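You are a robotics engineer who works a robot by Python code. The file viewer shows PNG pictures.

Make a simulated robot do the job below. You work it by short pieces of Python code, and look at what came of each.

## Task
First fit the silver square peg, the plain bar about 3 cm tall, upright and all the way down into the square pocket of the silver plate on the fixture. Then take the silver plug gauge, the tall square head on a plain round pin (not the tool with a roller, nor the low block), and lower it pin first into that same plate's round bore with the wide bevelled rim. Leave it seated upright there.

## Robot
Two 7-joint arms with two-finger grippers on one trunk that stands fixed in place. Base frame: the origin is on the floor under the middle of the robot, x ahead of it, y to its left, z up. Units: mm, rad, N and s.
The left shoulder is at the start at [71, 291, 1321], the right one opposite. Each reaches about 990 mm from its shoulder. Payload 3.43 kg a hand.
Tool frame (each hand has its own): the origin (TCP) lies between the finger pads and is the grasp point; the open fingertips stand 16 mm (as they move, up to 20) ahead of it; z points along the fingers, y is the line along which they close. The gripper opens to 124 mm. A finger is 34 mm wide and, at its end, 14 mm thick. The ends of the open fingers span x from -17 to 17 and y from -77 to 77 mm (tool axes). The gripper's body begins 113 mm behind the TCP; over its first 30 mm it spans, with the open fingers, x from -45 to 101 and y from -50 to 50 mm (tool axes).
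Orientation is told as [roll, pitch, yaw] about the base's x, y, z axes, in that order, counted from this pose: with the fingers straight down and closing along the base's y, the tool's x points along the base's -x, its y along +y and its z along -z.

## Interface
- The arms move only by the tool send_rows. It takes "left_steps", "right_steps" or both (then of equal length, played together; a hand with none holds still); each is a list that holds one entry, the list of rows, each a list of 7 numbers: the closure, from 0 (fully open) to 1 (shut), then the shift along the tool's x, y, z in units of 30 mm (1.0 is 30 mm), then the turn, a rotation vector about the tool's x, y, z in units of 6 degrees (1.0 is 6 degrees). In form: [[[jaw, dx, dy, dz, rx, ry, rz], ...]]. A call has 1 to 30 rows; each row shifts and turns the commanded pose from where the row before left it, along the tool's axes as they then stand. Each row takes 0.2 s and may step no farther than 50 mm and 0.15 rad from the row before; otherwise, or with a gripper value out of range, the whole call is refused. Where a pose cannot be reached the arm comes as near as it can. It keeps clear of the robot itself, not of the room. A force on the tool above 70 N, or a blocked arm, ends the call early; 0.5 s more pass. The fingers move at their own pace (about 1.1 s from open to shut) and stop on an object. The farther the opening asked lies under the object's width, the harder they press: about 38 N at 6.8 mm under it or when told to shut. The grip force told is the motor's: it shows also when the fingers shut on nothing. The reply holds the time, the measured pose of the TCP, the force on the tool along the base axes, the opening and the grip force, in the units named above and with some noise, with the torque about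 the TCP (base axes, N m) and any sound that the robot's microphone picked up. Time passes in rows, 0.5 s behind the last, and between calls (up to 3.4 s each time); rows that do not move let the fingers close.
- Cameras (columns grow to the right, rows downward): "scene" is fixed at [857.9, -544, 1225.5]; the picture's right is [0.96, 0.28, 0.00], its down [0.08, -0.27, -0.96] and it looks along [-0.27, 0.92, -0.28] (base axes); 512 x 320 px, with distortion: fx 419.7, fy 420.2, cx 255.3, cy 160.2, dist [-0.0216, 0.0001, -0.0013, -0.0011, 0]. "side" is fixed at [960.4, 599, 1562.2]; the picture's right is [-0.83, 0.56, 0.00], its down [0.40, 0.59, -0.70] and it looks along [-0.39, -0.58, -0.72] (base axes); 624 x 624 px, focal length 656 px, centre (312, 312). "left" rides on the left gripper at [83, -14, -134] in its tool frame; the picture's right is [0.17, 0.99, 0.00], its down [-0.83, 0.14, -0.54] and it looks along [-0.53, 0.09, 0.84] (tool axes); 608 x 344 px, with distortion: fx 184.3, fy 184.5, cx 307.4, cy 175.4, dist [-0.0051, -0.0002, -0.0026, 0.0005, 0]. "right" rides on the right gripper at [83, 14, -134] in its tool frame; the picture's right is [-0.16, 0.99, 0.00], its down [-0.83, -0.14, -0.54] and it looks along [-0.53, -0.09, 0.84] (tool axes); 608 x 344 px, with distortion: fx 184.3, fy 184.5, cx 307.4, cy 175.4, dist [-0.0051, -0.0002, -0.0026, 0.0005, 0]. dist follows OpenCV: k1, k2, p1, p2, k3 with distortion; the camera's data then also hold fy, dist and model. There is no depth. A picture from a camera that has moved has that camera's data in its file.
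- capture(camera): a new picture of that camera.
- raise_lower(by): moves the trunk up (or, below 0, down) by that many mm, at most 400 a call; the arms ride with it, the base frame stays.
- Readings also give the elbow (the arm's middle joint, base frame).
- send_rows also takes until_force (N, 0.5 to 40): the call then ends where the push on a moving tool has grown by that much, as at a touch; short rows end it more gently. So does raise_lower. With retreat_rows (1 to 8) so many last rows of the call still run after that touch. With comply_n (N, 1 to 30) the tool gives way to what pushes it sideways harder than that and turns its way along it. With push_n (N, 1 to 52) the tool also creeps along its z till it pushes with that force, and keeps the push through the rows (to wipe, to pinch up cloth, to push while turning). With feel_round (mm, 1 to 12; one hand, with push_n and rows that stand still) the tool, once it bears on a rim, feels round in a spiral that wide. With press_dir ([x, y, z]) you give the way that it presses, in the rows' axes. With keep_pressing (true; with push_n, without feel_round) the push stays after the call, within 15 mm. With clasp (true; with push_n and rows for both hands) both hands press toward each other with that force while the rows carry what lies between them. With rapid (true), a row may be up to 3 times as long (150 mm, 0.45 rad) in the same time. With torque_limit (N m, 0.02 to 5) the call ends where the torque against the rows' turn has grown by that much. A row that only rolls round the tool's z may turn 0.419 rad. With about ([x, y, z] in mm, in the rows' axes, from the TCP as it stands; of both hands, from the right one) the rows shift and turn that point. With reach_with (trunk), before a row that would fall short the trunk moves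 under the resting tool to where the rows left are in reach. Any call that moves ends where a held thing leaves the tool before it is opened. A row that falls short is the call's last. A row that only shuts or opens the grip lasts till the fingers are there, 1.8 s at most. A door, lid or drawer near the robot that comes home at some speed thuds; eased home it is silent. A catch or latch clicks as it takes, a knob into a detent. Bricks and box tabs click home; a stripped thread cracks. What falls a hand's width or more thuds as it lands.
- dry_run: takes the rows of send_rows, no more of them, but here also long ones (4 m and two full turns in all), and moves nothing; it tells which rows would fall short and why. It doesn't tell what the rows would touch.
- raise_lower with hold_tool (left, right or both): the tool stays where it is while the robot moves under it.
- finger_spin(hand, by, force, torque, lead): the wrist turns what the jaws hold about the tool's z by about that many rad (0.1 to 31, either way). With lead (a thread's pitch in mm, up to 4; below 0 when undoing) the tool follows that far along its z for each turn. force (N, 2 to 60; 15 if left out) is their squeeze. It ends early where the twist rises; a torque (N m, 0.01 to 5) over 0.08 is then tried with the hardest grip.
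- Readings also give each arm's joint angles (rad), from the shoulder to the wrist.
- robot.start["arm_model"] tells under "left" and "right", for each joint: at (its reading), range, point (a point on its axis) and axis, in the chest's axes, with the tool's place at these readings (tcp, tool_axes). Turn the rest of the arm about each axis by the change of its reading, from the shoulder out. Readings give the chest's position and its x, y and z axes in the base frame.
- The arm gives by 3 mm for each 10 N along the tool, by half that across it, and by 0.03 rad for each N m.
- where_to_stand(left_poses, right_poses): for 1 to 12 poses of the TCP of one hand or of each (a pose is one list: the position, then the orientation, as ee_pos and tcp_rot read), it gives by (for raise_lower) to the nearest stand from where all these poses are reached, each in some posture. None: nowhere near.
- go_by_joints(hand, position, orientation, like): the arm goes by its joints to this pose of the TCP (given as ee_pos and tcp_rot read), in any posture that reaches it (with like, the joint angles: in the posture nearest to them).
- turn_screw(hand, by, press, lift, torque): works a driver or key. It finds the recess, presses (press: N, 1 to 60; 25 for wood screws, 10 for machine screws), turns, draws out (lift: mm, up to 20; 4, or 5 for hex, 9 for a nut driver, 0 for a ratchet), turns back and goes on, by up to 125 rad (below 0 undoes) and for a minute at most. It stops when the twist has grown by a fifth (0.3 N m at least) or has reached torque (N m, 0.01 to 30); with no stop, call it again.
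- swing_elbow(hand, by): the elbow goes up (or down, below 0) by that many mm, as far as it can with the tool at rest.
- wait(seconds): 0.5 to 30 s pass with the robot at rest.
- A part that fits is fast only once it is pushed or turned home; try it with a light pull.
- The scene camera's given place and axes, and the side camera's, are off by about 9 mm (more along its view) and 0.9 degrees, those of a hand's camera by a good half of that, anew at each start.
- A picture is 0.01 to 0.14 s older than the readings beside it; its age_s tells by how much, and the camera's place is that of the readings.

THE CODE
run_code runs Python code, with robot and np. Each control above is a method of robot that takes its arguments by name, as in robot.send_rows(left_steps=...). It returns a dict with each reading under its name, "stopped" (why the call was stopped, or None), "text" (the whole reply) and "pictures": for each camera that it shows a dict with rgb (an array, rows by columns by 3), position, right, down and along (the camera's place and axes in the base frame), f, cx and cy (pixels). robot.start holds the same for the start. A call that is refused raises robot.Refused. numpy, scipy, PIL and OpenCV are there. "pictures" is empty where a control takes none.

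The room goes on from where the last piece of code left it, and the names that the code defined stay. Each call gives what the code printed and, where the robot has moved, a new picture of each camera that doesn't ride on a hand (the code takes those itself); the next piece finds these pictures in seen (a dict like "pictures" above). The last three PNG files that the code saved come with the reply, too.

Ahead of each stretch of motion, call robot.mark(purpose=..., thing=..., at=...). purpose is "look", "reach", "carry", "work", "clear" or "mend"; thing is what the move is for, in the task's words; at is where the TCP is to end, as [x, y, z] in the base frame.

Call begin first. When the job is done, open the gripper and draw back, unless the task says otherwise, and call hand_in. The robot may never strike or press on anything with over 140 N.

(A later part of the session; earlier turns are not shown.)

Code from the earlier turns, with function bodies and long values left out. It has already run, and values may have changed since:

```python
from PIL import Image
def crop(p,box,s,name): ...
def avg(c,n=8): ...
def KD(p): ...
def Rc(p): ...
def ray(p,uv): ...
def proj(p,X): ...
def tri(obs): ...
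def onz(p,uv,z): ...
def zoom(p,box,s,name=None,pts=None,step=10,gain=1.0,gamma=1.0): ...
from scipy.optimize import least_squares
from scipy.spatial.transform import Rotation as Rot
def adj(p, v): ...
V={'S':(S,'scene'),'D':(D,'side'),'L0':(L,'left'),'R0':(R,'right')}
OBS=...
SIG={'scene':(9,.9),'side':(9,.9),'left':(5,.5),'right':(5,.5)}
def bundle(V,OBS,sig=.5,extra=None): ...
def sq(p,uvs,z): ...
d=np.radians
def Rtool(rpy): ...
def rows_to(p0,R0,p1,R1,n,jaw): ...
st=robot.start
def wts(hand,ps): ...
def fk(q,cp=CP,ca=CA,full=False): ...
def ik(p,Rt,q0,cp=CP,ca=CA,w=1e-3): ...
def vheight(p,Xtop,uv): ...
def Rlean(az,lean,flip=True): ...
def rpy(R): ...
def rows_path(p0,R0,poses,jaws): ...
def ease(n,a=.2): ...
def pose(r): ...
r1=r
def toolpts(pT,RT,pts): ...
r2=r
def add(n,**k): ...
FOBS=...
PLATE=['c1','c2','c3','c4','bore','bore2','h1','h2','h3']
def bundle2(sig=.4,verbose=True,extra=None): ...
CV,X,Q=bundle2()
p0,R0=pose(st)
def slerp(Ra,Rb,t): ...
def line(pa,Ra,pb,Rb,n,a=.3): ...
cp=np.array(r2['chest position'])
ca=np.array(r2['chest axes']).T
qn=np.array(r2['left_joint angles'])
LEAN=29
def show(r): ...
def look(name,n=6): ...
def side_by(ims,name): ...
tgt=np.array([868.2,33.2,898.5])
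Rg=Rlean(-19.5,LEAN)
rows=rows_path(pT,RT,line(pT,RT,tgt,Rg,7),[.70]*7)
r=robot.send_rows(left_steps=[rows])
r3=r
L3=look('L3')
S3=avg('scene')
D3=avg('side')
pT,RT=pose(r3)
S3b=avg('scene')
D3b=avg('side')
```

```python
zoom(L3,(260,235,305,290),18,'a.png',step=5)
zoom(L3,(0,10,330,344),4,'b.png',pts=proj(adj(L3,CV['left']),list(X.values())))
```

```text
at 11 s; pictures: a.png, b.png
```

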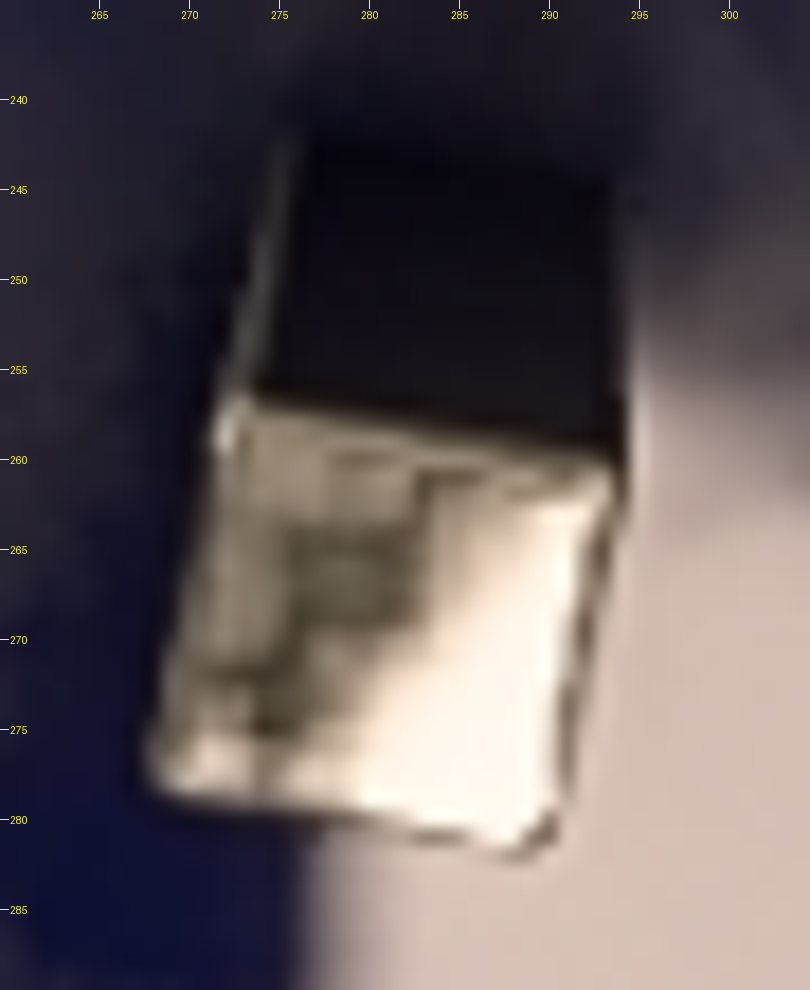

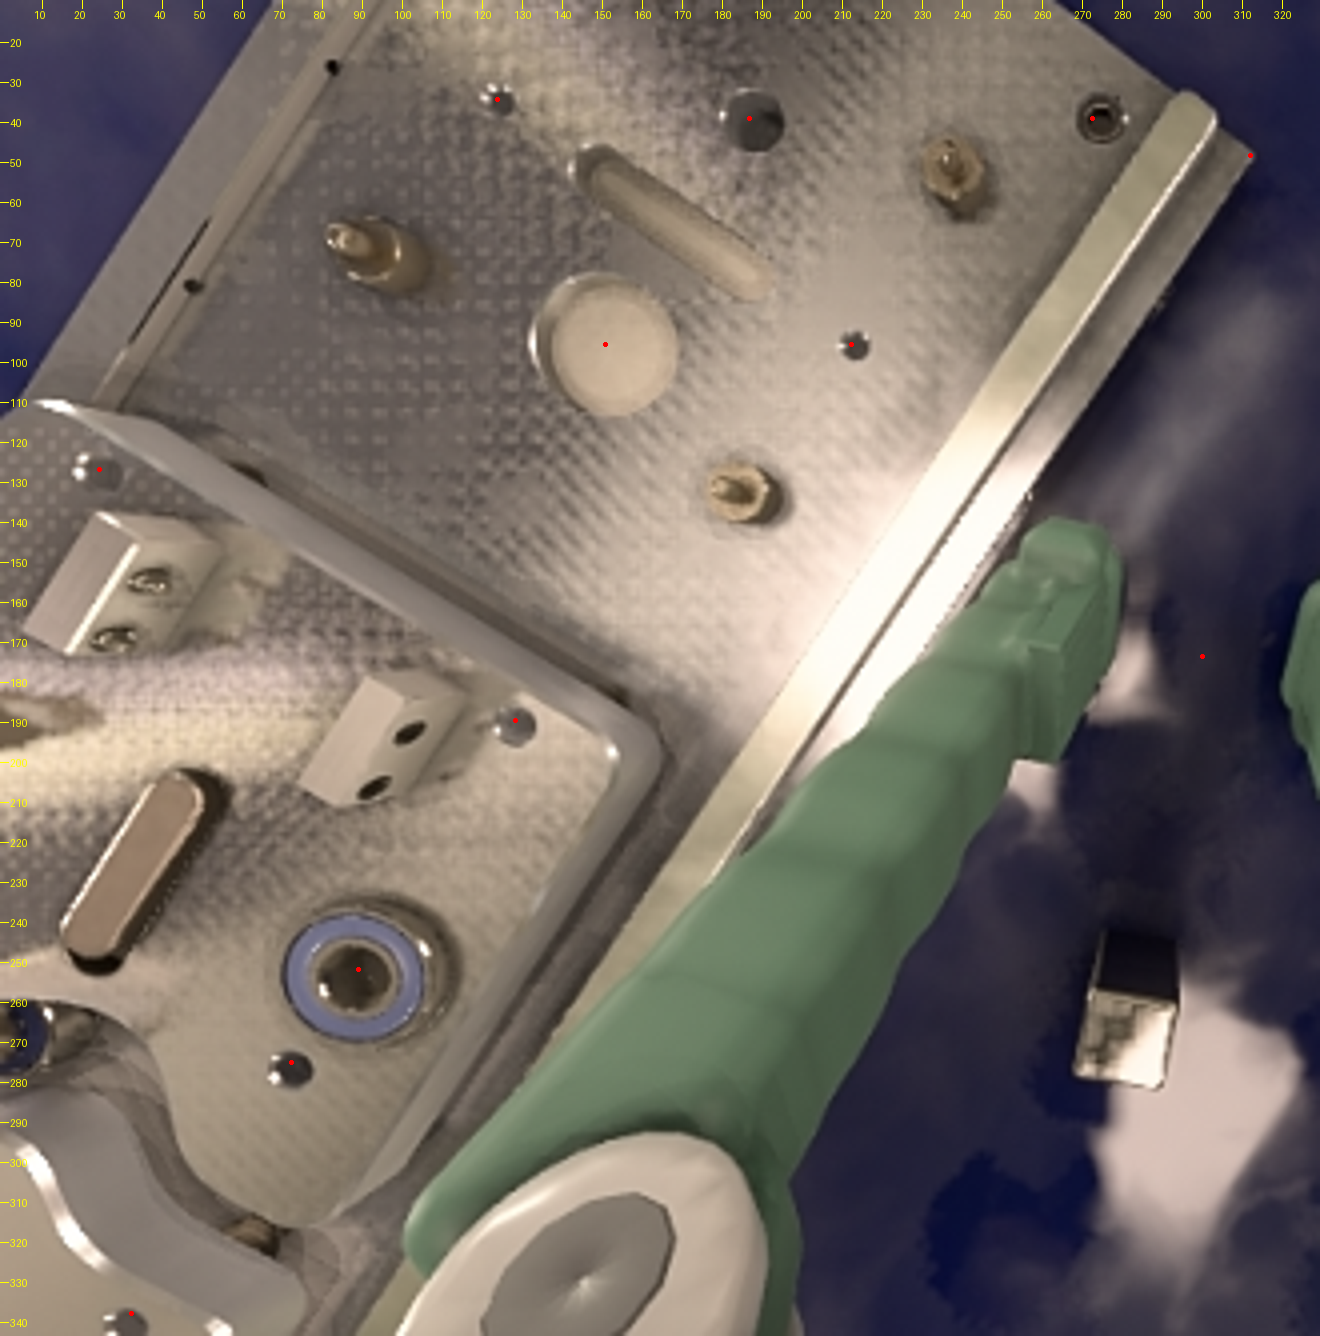

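```python
for n,uv in dict(b1=(274.6,38.8),b3=(213,95.8),b4=(124,34.2),b5=(187.7,39.5),b6=(150.3,95.5),bc2=(313,48),g1=(72.2,276.8),g3=(24.5,127.5),g4=(128.2,191),bearing=(88.2,253.6)).items(): add(n,L3=uv)
add('peg2',L3=(280.9,269.2),S=(315.7,247.5),D=(185.6,377.2))
pr,Rr=np.array(st['right_ee_pos']),Rtool(st['right_tcp_rot'])
TIPS=[(pr+Rr@[0,-67,16],94.7),(pr+Rr@[0,67,16],81),(p0+R0@[0,-67,16],86),(p0+R0@[0,67,16],78.2)]
FO=[(k,r1,sx,sy,uv,0) for k,sx,sy,uv in FOBS]
FO+=[('S',r2,1,-1,(358.8,196.3),0),('S',r2,-1,-1,(347.3,202.3),0),('S',r2,1,1,(343.6,211.5),0),('D',r2,1,-1,(123.5,346.8),0),('D',r2,1,1,(121.7,313.5),0),('D',r2,-1,1,(139.5,318.3),0),
     ('S',r3,1,-1,(370.5,238.5),-3.3),('S',r3,-1,-1,(358,241.3),-3.3),('S',r3,1,1,(359,253),-3.3),('D',r3,1,-1,(117,387),-3.3),('D',r3,1,1,(115.5,356.5),-3.3),('D',r3,-1,1,(133.8,359.3),-3.3),
     ('L3',r3,1,-1,(264.5,171.7),-3.3),('L3',r3,1,1,(338.5,182.3),-3.3),('L3',r3,-1,-1,(264,200.3),-3.3),('L3',r3,-1,1,(329.8,209.7),-3.3)]
def bundle2(sig=.4,verbose=True,extra=None):
    cams=['left','right','scene','side']; names=list(OBS); hv=[k for k in V if k[0]=='L' and any(k in o for o in OBS.values())]
    X0=[tri([(V[k][0],uv) for k,uv in OBS[n].items()])[0] for n in names]
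    nh=len(hv); byv={k:[(i,OBS[n][k]) for i,n in enumerate(names) if k in OBS[n]] for k in V}
    FP=[(k,)+pose(rr)+(sx,sy,np.array(uv),dy) for k,rr,sx,sy,uv,dy in FO]
    def un(x):
        cv={c:x[6*i:6*i+6] for i,c in enumerate(cams)}; hp={k:x[24+6*i:30+6*i] for i,k in enumerate(hv)}
        fp=x[24+6*nh:27+6*nh]; X=x[27+6*nh:].reshape(-1,3)
        Q={k:adj(p,cv[c]+hp.get(k,0)) for k,(p,c) in V.items()}; return cv,hp,fp,X,Q
    def fres(cv,fp,Q):
        QL=adj(V['L1'][0],cv['left']); P1,R1=pose(r1); out=[]
        for k,Pp,Rp,sx,sy,uv,dy in FP:
            t=np.array([sx*fp[0],sy*(fp[1]+dy),fp[2]])
            if k[0]=='L':
                out.append(proj(adj(HC,cv['left']),t)[0]-uv)
            else: out.append(proj(Q[k],Pp+Rp@t)[0]-uv)
        return np.array(out)
    def f(x):
        cv,hp,fp,X,Q=un(x); r=[]
        for k,l in byv.items():
            if l: r+=list(((proj(Q[k],X[[i for i,_ in l]])-np.array([uv for _,uv in l]))/sig).ravel())
        r+=list(fres(cv,fp,Q).ravel()/.8)
        r+=list((proj(Q['S'],[t for t,v in TIPS])[:,1]-[v for t,v in TIPS])/.6)
        for c in cams: r+=list(cv[c][:3]/(SIG[c][0]/np.array([1.3,1.3,.7])))+list(cv[c][3:]/np.radians(SIG[c][1]/1.3))
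        for k in hv: r+=list(hp[k][:3]/.55)+list(hp[k][3:]/.0015)
        XX=dict(zip(names,X)); zz=np.array([XX[n][2] for n in PLATE]); r+=list((zz-zz.mean())/.2)
        zz=np.array([XX[n][2] for n in ['b1','b2','b3','b4','b5','b6']]); r+=list((zz-zz.mean())/.5)
        if extra: r+=list(extra(XX))
        return np.array(r)
    s=least_squares(f,np.r_[np.zeros(24+6*nh),[12,28,-16],np.ravel(X0)],x_scale='jac',loss='soft_l1',f_scale=1.5)
    cv,hp,fp,X,Q=un(s.x); X=dict(zip(names,X))
    cov=np.linalg.inv(s.jac.T@s.jac); sd=np.sqrt(np.diag(cov))[27+6*nh:].reshape(-1,3)
    print('rms',np.sqrt(np.mean(s.fun**2)),'pad',fp)
    for c in cams: print(c,np.round(cv[c][:3],1),np.round(np.degrees(cv[c][3:]),2))
    for k in hv: print(k,hp[k][:3],np.degrees(hp[k][3:]))
    if verbose:
        for n,e in zip(names,sd): print(n,np.round(X[n],1),np.round(e,1),' '.join(k+str(np.round(proj(Q[k],X[n])[0]-uv,1)) for k,uv in OBS[n].items() if np.abs(proj(Q[k],X[n])[0]-uv).max()>.7))
        print(np.round(fres(cv,fp,Q),1).tolist()); print(proj(Q['S'],[t for t,v in TIPS])[:,1]-[v for t,v in TIPS])
    return cv,X,Q
# hand camera in the tool frame (nominal), averaged over views
acc=[]
for k,rr in [('L0',st),('L1',r1),('L2',r2),('L3',r3)]:
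    Pp,Rp=pose(rr); p=V[k][0]; acc.append(np.vstack([Rp.T@(p['position']-Pp),Rc(p)@Rp])); print(k,acc[-1][0],np.round(acc[-1][1:],4).tolist())
m=np.mean(acc,0); HC=dict(V['L1'][0]); HC['position'],HC['right'],HC['down'],HC['along']=m
CV,X,Q=bundle2(extra=lambda X:[(X['peg2'][2]-X['pegtop'][2])/.3])
sq(Q['L3'],[(271.6,256.4),(294.3,259.9),(290.4,282.6),(267.1,278.6)],X['peg2'][2])
sq(Q['D'],[(177.3,372.2),(192.7,370.1),(193.5,382),(178.3,384.4)],X['peg2'][2])
print(vheight(Q['L3'],onz(Q['L3'],(271.6,256.4),X['peg2'][2]),(274.8,241.8)),vheight(Q['S'],onz(Q['S'],(307.2,248),X['peg2'][2]),(307,265.3)))
```

```text
L0 [  82.5  -14.4 -135.2] [[0.1657, 0.9862, 0.0014], [-0.831, 0.1403, -0.5383], [-0.531, 0.088, 0.8428]]
L1 [  84.45  -15.23 -134.49] [[0.1663, 0.9861, -0.002], [-0.8301, 0.139, -0.54], [-0.5322, 0.0915, 0.8417]]
L2 [  83.65  -15.98 -133.83] [[0.1655, 0.9862, 0.0022], [-0.8307, 0.1406, -0.5387], [-0.5316, 0.0873, 0.8425]]
L3 [  84.51  -13.46 -135.45] [[0.1663, 0.9861, 0.0013], [-0.8303, 0.1407, -0.5392], [-0.5319, 0.0886, 0.8422]]
rms 0.5969907059128603 pad [ 11.98  27.86 -20.07]
left [ 6.  -0.5 14.7] [ 0.41  0.09 -0.23]
right [ 3.4 -1.4 -7.9] [0.18 0.01 0.1 ]
scene [ 6.5 -3.8  4.3] [-1.39  0.78  0.94]
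side [ 0.2 -6.2 -1.9] [-0.43  0.04 -0.25]
L0 [ 0.22 -0.28  0.05] [ 0.05  0.05 -0.01]
L1 [-0.32  0.23  0.04] [-0.03 -0.06 -0.02]
L2 [ 1.03  0.05 -0.53] [-0.01  0.03  0.01]
L3 [-0.42 -0.16  0.66] [ 0.01 -0.01  0.03]
bore [760.7 287.6 891.6] [0.9 0.7 1.4] 
bore2 [819.2 346.1 891.5] [1.  0.8 1.4] 
gtop [688.7 363.8 927.2] [1.1 0.9 1.4] 
bearing [842.5 203.  894.2] [0.8 0.6 1.4] 
pegtop [870.3  32.5 889. ] [0.7 0.6 1.4] 
h1 [782.5 266.4 891.5] [0.9 0.7 1.4] 
h2 [725.1 323.7 891.5] [1.  0.8 1.4] 
h3 [783.5 382.2 891.6] [1.1 0.9 1.4] R0[-0.9  0.1]
roltop [841.5 290.9 923.8] [1.  0.7 1.4] 
lowtop [766.4 440.8 913.1] [1.2 1.  1.5] 
rackc [651.3 351.4 899.7] [1.  0.9 1.4] 
rackc2 [673.7 330.  899.8] [1.  0.9 1.4] 
basec [642.1 334.7 871.6] [1.1 1.1 1.6] 
c1 [789.7 302.2 891.5] [0.9 0.7 1.4] 
c2 [775.5 316.5 891.6] [1.  0.8 1.4] 
c3 [789.8 330.7 891.5] [1.  0.8 1.4] 
c4 [804.  316.5 891.5] [1.  0.7 1.4] 
g1 [826.3 222.6 891.5] [0.8 0.6 1.4] 
g2 [885.1 280.7 891.4] [1.  0.7 1.5] 
g3 [942.  223.4 891.3] [0.9 0.7 1.5] 
g4 [883.5 165.1 891.5] [0.8 0.6 1.5] 
b1 [989.   32.5 871.6] [0.9 0.7 1.6] 
b2 [1066.   109.   871.2] [1.1 0.9 1.7] 
b3 [950.4  93.8 871.6] [0.8 0.6 1.6] 
b4 [1010.1  153.2  871.3] [1.  0.7 1.6] 
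b5 [998.9 104.1 871.4] [1.  0.7 1.6] 
b6 [958.9 144.3 871.4] [0.9 0.6 1.6] L2[-0.2 -0.8]
bc2 [976.9   0.1 870.9] [0.9 0.7 1.6] 
peg2 [794.4  65.2 889. ] [0.7 0.6 1.4] 
[[-0.8, 0.6], [0.1, 0.3], [0.4, 0.0], [1.3, -0.5], [0.2, 0.1], [-2.5, 1.8], [0.3, -1.7], [-0.3, -0.9], [0.5, 1.0], [-0.8, 0.7], [0.2, -1.2], [0.5, -0.0], [0.0, -0.2], [0.5, -0.1], [0.6, 0.3], [-0.6, 0.6], [-0.2, -0.3], [0.5, 0.5], [-0.1, 1.2], [0.0, 1.0], [0.1, 0.2], [-0.2, 0.3], [-0.9, -0.2], [0.1, -0.7]]
[-0.49  0.02 -0.08  0.24]
[794.1  65.1 889. ] [19.5 20.5 20.2 19.9] [67.6 69.3 66.  67.2]
[794.7  65.6 889. ] [20.1 20.  19.6 20.5] [66.1 65.9 67.5 67.5]
(np.float64(29.04473993219467), array([0.08, 0.02])) (np.float64(31.749968963751694), array([-0.34, -0.01]))
at 11 s; pictures: none, as the robot has not moved
```

```python
HC['position']=np.array([83.3,-14.4,-134.4])
def tcp_from_cam(q):
    h=adj(HC,CV['left']); Rt=Rc(q).T@Rc(h); return np.array(q['position'])-Rt@h['position'],Rt
for k,rr in [('L1',r1),('L2',r2),('L3',r3)]:
    a,b=tcp_from_cam(Q[k]); print(k,a,np.round(rpy(b),4),rr['left_ee_pos'],fk(np.array(rr['left_joint angles']),np.array(rr['chest position']),np.array(rr['chest axes']).T)[0])
# commanded pose, tracked through the rows
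def play(p,R,rows):
    p=np.array(p,float)
    for w in rows: p=p+R@np.array(w[1:4])*30; R=R@Rot.from_rotvec(np.array(w[4:])*d(6)).as_matrix()
    return p,R
cp_,cR=play([850,33,960],Rlean(-20,35),rows); print('cmd',cp_,np.round(rpy(cR),4))
cp_=np.array([869.4,33.9,896.7])
LEAN=20; az=-23
tgt=np.array([794.4-3*np.cos(d(az)),65.2-3*np.sin(d(az)),895.7]); Rg=Rlean(az,LEAN)
rows=rows_path(cp_,cR,line(cp_,cR,tgt,Rg,7),[.68]*7)
print(robot.dry_run(left_steps=[rows])['text'])
print(ik(np.array([787.7,318.6,922]),Rlean(-45,LEAN),qn,cp,ca))
robot.mark(purpose='reach',thing='silver square peg',at=tgt.tolist())
r=robot.send_rows(left_steps=[rows]); show(r); r4=r; cp_,cR=tgt,Rg; print(tgt,np.round(rpy(Rg),3))
L4=look('L4'); S4=avg('scene'); D4=avg('side'); pT,RT=pose(r4)
zoom(L4,(250,130,360,220),11,'a.png',pts=proj(adj(L4,CV['left']),[X['peg2'],pT]))
side_by([zoom(S4,(280,200,350,280),10),zoom(D4,(150,330,220,410),10)],'b.png')
```

```text
L1 [ 850.15   32.93 1141.38] [0.   0.61 2.79] [849.5, 32.3, 1140.7] [ 849.37   32.79 1139.23]
L2 [849.93  33.58 961.74] [-0.    0.61  2.79] [849.0, 33.1, 961.4] [848.95  33.38 961.09]
L3 [870.    33.94 897.2 ] [-0.   0.5  2.8] [869.6, 34.6, 896.4] [868.97  33.51 896.98]
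cmd [869.13  33.17 897.08] [-0.    0.51  2.8 ]
every row is in reach
(array([ 2.51,  0.55, -2.  ,  1.1 , -1.09,  0.43, -1.7 ]), np.float64(7.502506278262985e-05))
{'t': 12.5, 'stopped': None, 'left_ee_pos': [791.6, 65.8, 896.7], 'left_tcp_rot': [0.0, 0.352, 2.74], 'left_wrist_force': [0.0, 0.1, 1.0], 'left_moment': [0.02, 0.0, 0.02], 'left_grip_width': 40.1, 'left_grasp_force': 0.0, 'left_joint angles': [2.391, 0.096, -1.806, 1.007, -1.182, 0.101, -1.014]}
[791.64  66.37 895.7 ] [0.   0.35 2.74]
at 13 s; pictures: scene, side, a.png, b.png
```

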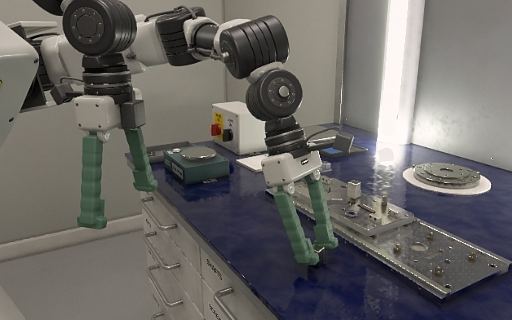

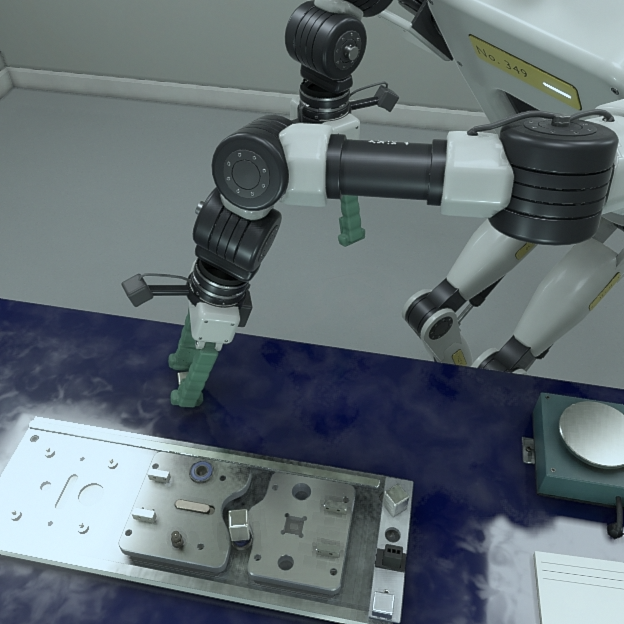

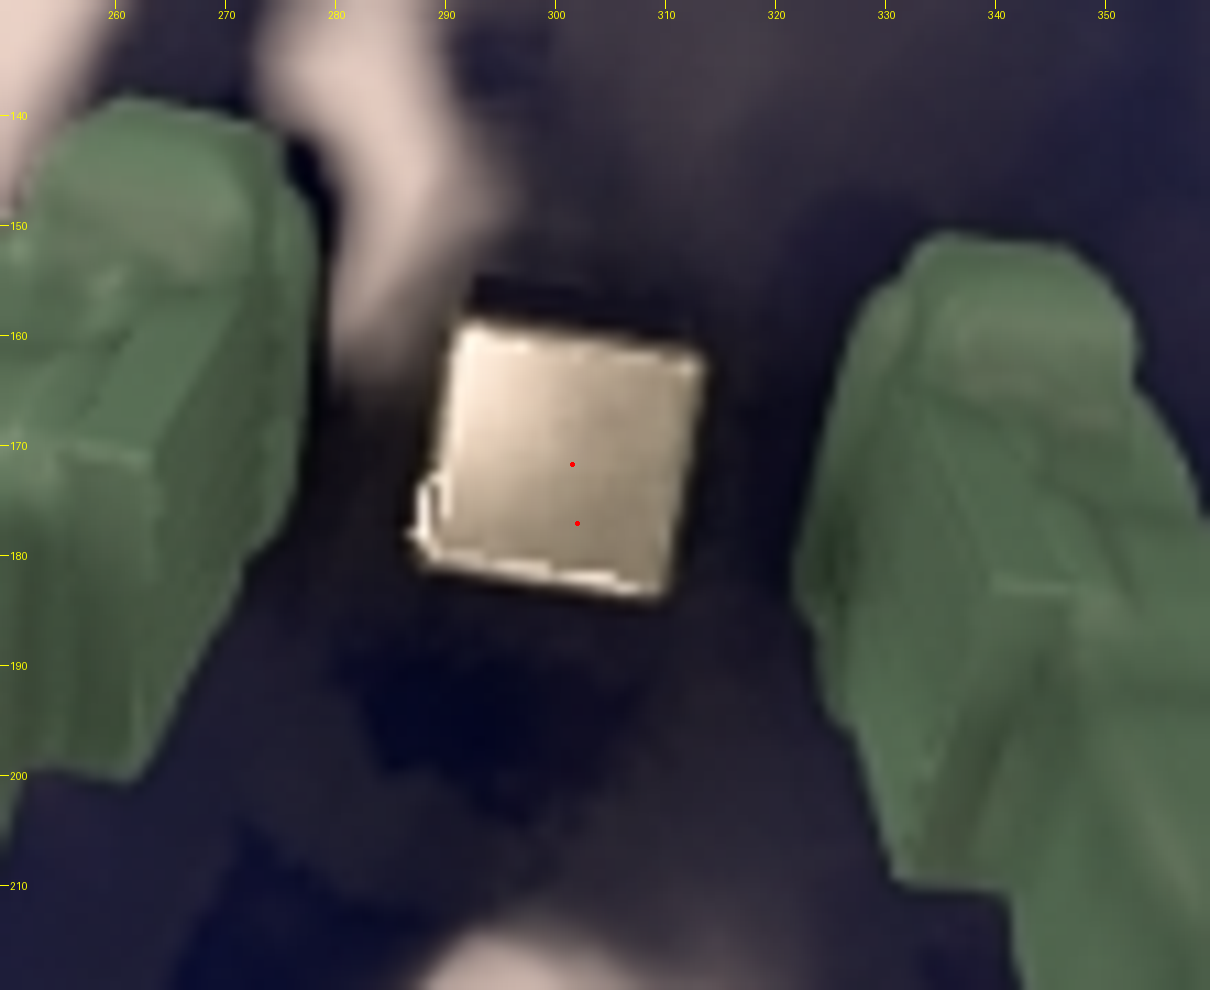

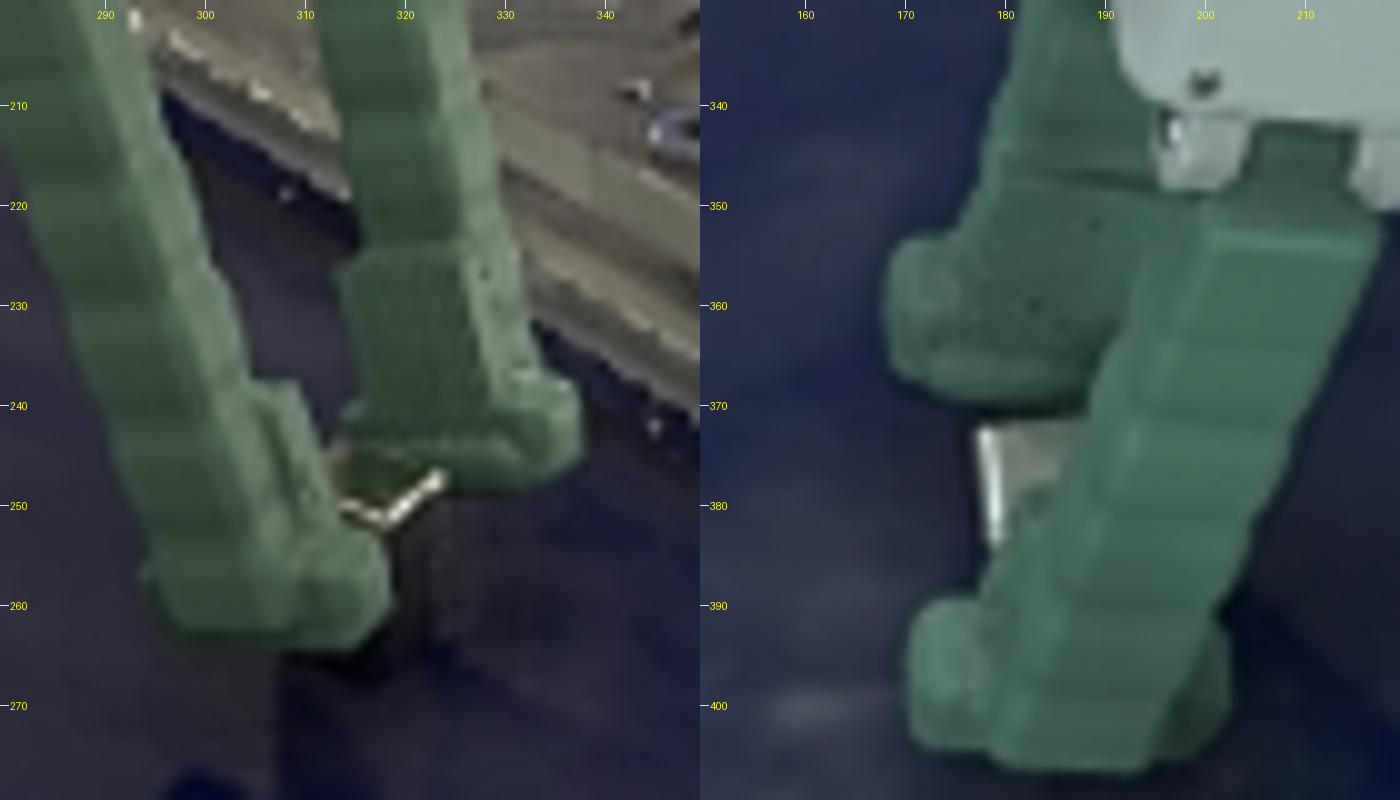

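```python
sq(adj(L4,CV['left']),[(291.2,158.2),(314,161.6),(310,184.2),(287,181.2)],889)
robot.mark(purpose='reach',thing='silver square peg',at=tgt.tolist())
r=robot.send_rows(left_steps=[[[1,0,0,0,0,0,0]]]); show(r); r5=r
L5=look('L5'); S5=avg('scene'); D5=avg('side'); pT,RT=pose(r5)
zoom(L5,(260,135,340,210),15,'a.png',step=5)
side_by([zoom(S5,(280,200,350,280),10),zoom(D5,(150,330,220,410),10)],'b.png')
```

```text
[794.7  65.9 889. ] [18.7 19.2 19.3 19.4] [67.2 66.5 67.7 64.8]
{'t': 13.5, 'stopped': None, 'left_ee_pos': [792.5, 66.2, 896.4], 'left_tcp_rot': [0.0, 0.35, 2.74], 'left_wrist_force': [0.7, 0.3, 0.9], 'left_moment': [0.01, -0.02, -0.01], 'left_grip_width': 19.3, 'left_grasp_force': 37.9, 'left_joint angles': [2.389, 0.096, -1.806, 1.005, -1.182, 0.099, -1.014]}
at 14 s; pictures: scene, side, a.png, b.png
```

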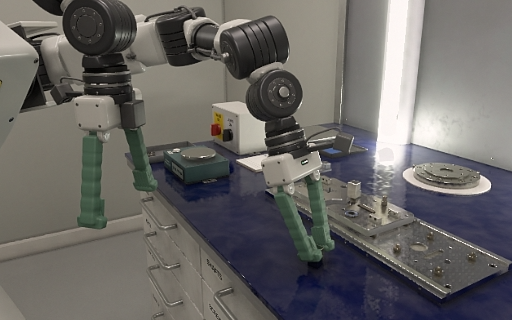

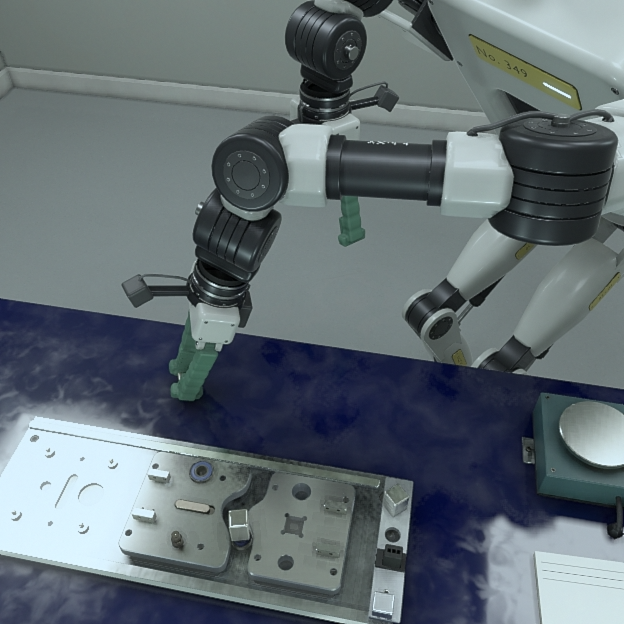

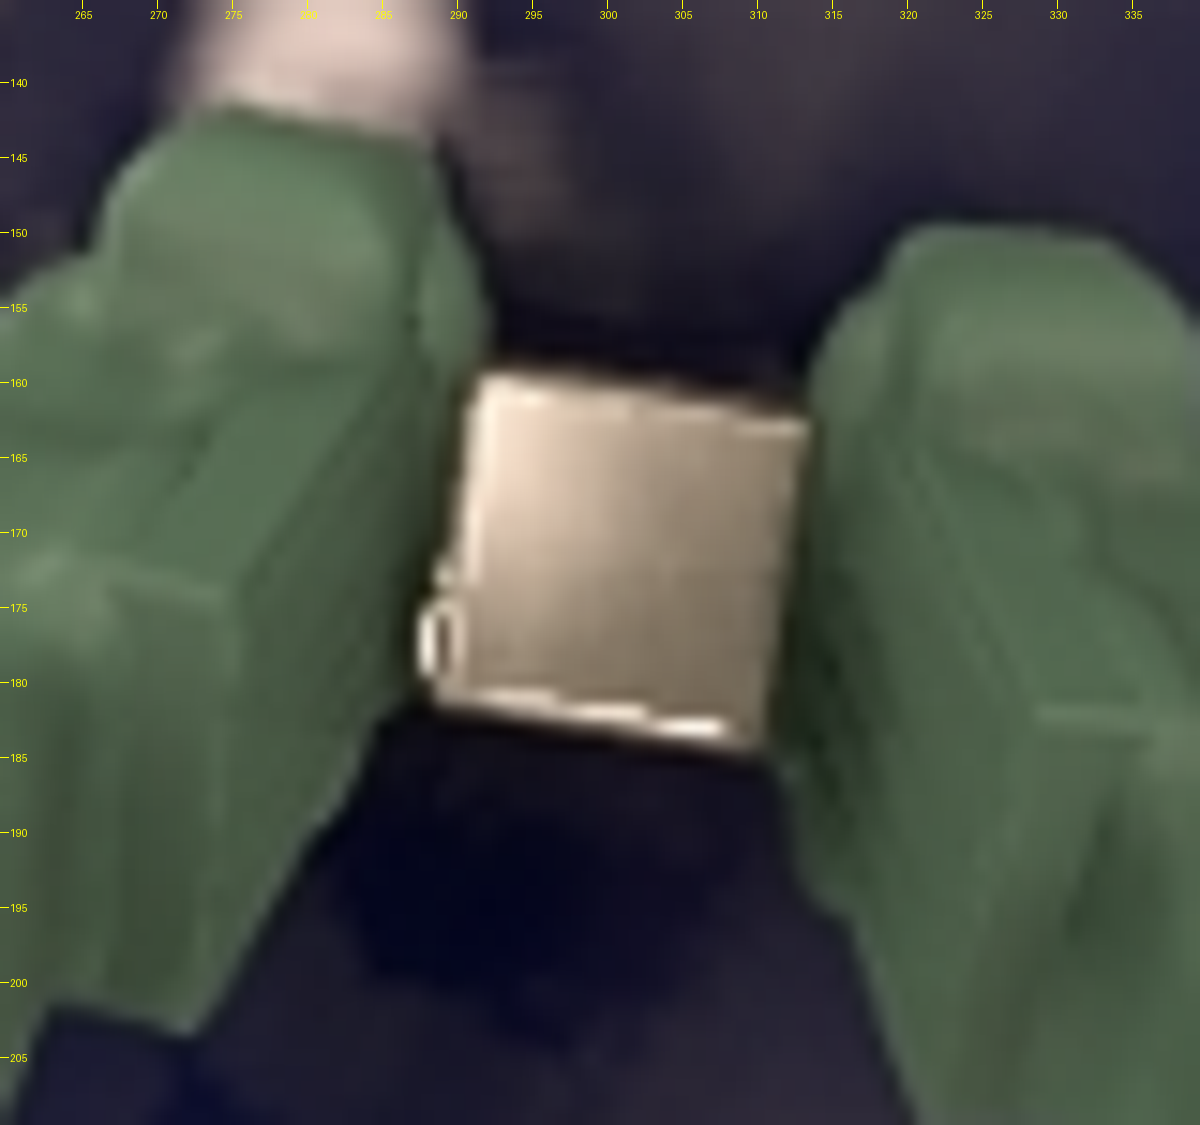

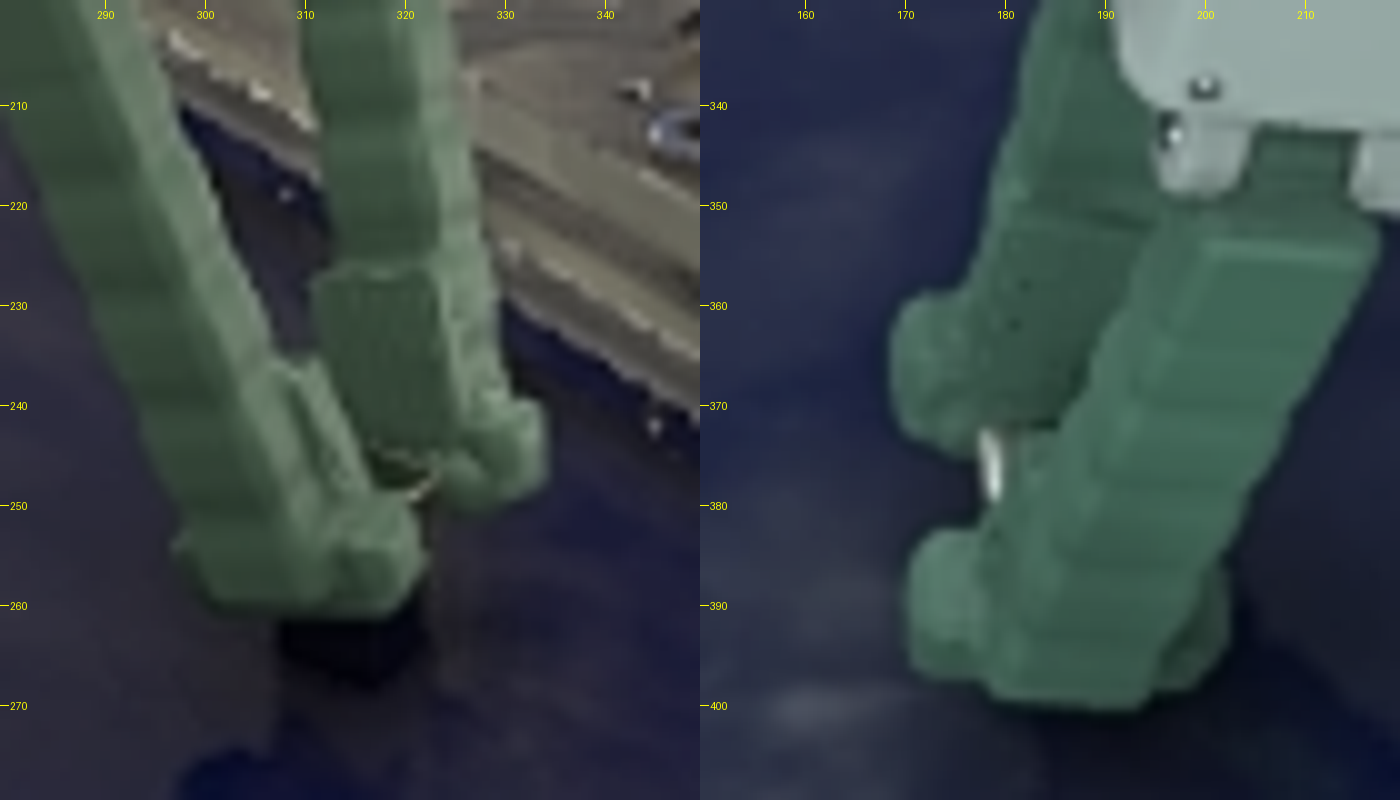

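```python
sq(adj(L5,CV['left']),[(291.2,159.0),(313.7,162.2),(310.2,184.8),(287.4,181.6)],889)
def bez(P,t):
    P=[np.array(p,float) for p in P]
    while len(P)>1: P=[a+(b-a)*t for a,b in zip(P,P[1:])]
    return P[0]
def curve(P,Ra,Rb,n,a=.3,r0=0.,r1=1.):
    tt=np.linspace(0,1,400); pts=np.array([bez(P,t) for t in tt]); L_=np.r_[0,np.cumsum(np.linalg.norm(np.diff(pts,axis=0),axis=1))]; L_/=L_[-1]
    out=[]
    for s_ in ease(n,a):
        u=np.clip((s_-r0)/(r1-r0),0,1); u=u*u*(3-2*u)
        out.append((bez(P,np.interp(s_,L_,tt)),slerp(Ra,Rb,u)))
    return out
tgt=np.array([787.7,318.55,944.]); Rg=Rlean(-44.9,LEAN)
ps=curve([cp_,cp_+[0,0,95],tgt+[0,-60,45],tgt],cR,Rg,15,r0=.08,r1=.95)
print(np.array([p for p,_ in ps]))
rows=rows_path(cp_,cR,ps,[1]*15); print(robot.dry_run(left_steps=[rows])['text'])
robot.mark(purpose='carry',thing='silver square peg',at=tgt.tolist())
r=robot.send_rows(left_steps=[rows]); show(r); r6=r; cp_,cR=tgt,Rg
L6=look('L6'); S6=avg('scene'); D6=avg('side'); pT,RT=pose(r6)
zoom(L6,(150,20,470,344),4,'a.png',pts=proj(adj(L6,CV['left']),list(X.values())))
zoom(L6,(260,135,340,210),15,'b.png',step=5,pts=proj(adj(L6,CV['left']),list(X.values())))
side_by([zoom(S6,(295,135,365,215),10),zoom(D6,(255,470,335,570),8)],'c.png')
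```

```text
[793.2  65.3 889. ] [18.3 19.  19.  18.9] [67.6 67.8 67.1 65.6]
[[791.63  66.69 902.26]
 [791.58  69.06 914.18]
 [791.43  76.8  930.09]
 [791.11  93.09 946.68]
 [790.68 114.96 959.02]
 [790.23 138.82 966.95]
 [789.78 163.55 971.59]
 [789.34 188.63 973.65]
 [788.92 213.79 973.48]
 [788.53 238.85 971.21]
 [788.18 263.62 966.75]
 [787.91 286.07 960.35]
 [787.77 302.49 953.6 ]
 [787.71 313.13 947.72]
 [787.7  318.55 944.  ]]
every row is in reach
{'t': 16.8, 'stopped': None, 'left_ee_pos': [787.8, 318.9, 942.0], 'left_tcp_rot': [0.001, 0.352, 2.364], 'left_wrist_force': [0.2, 0.2, -1.2], 'left_moment': [-0.02, 0.0, -0.01], 'left_grip_width': 19.3, 'left_grasp_force': 38.1, 'left_joint angles': [2.498, 0.555, -1.883, 1.065, -1.206, 0.384, -1.758]}
at 17 s; pictures: scene, side, a.png, b.png, c.png
```

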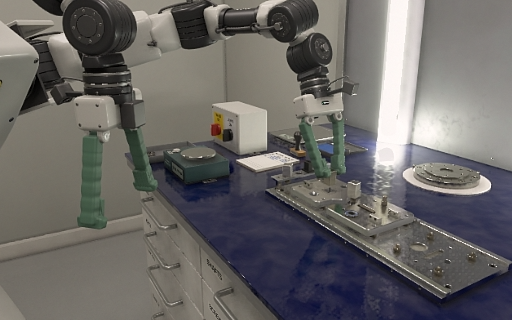

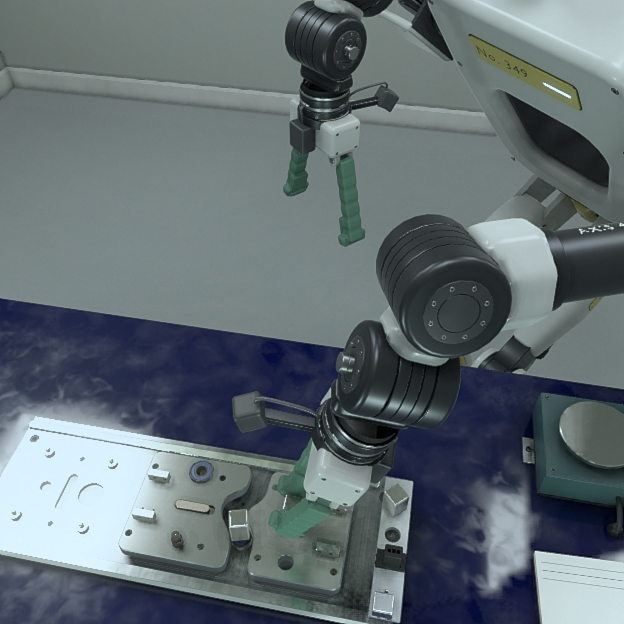

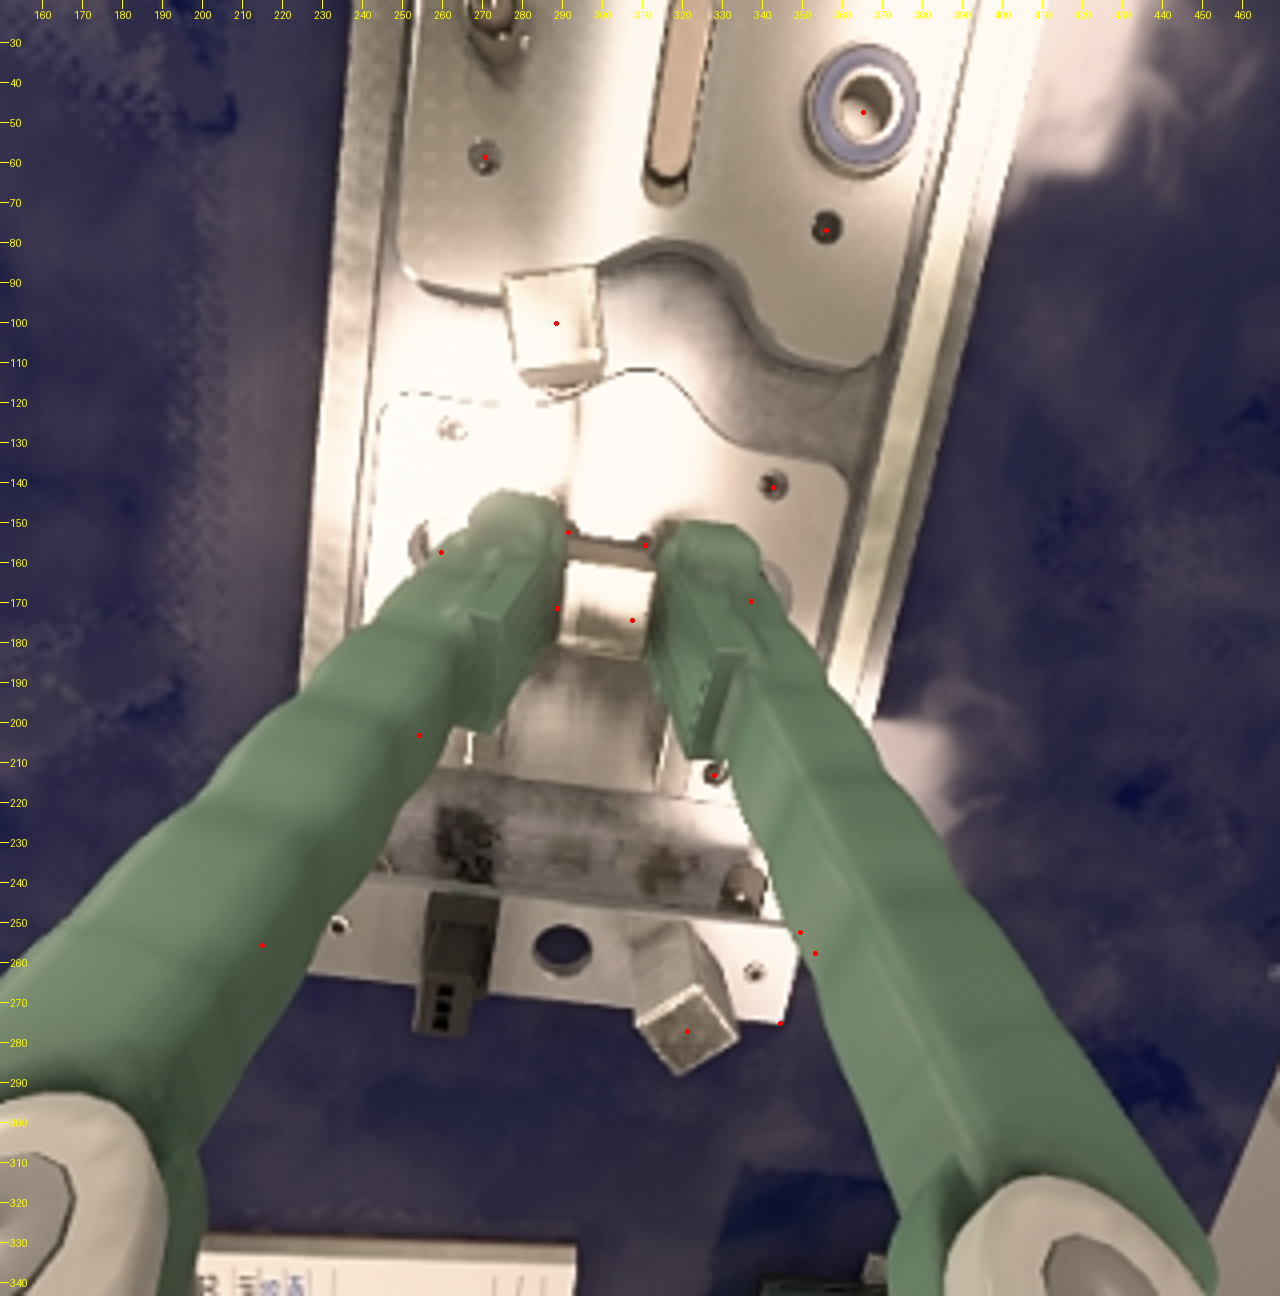

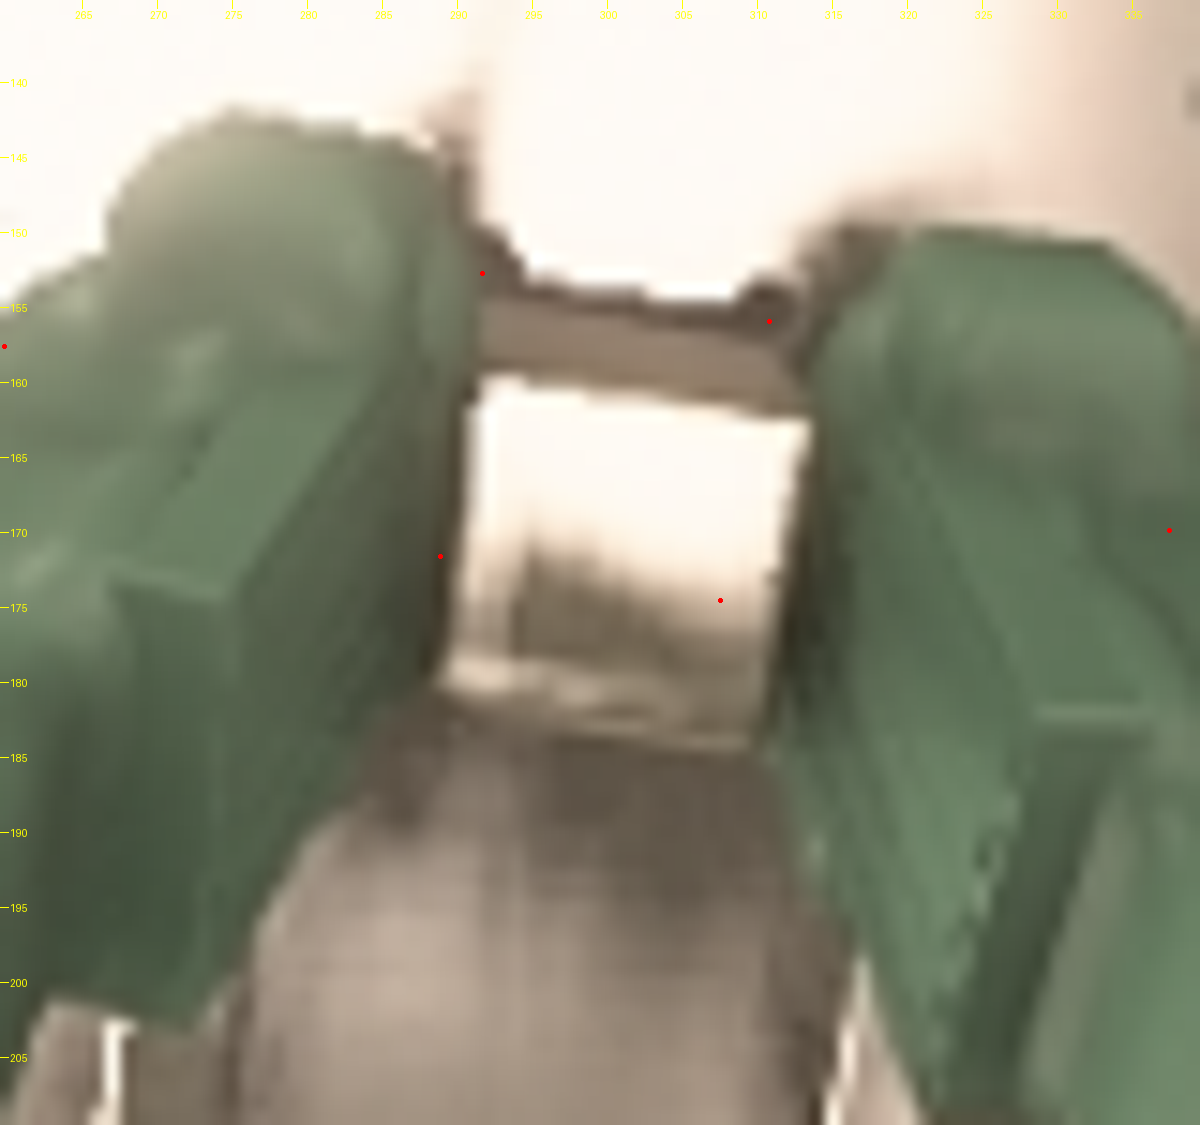

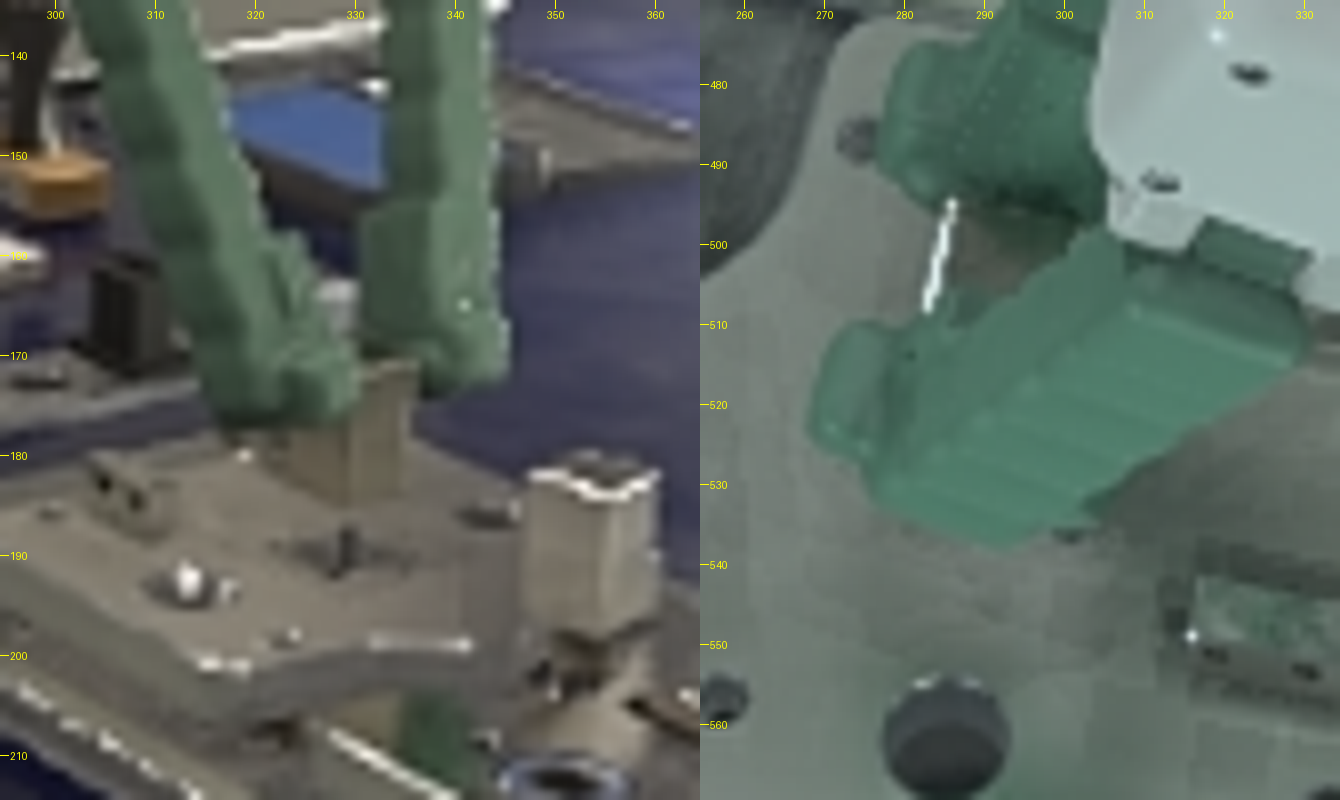

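```python
def patches(p,uvs,name,h=9,s=18,q=None):
    ims=[]
    for uv in uvs:
        u,v=int(round(uv[0])),int(round(uv[1])); ims.append(zoom(p,(u-h,v-h,u+h+1,v+h+1),s,step=5,pts=[uv]))
    n=4; W=ims[0].width; im=Image.new('RGB',(W*n,W*((len(ims)+n-1)//n)))
    for i,a in enumerate(ims): im.paste(a,(W*(i%n),W*(i//n)))
    im.save(name)
q6=adj(L6,CV['left']); nm=['h1','h2','g1','g2','c1','c4','rackc','bearing']
uv=proj(q6,[X[n] for n in nm]); print(dict(zip(nm,np.round(uv,1).tolist())))
patches(L6,list(uv)+[(262.3,126.8),(290,257),(338,262.3),(234,251)],'a.png')
zoom(L6,(295,240,350,295),18,'b.png',step=5)
```

```text
{'h1': [342.9, 141.4], 'h2': [328.2, 213.4], 'g1': [356.0, 77.2], 'g2': [270.8, 58.9], 'c1': [310.8, 155.9], 'c4': [291.7, 152.7], 'rackc': [344.6, 275.5], 'bearing': [365.4, 47.6]}
at 17 s; pictures: a.png, b.png
```

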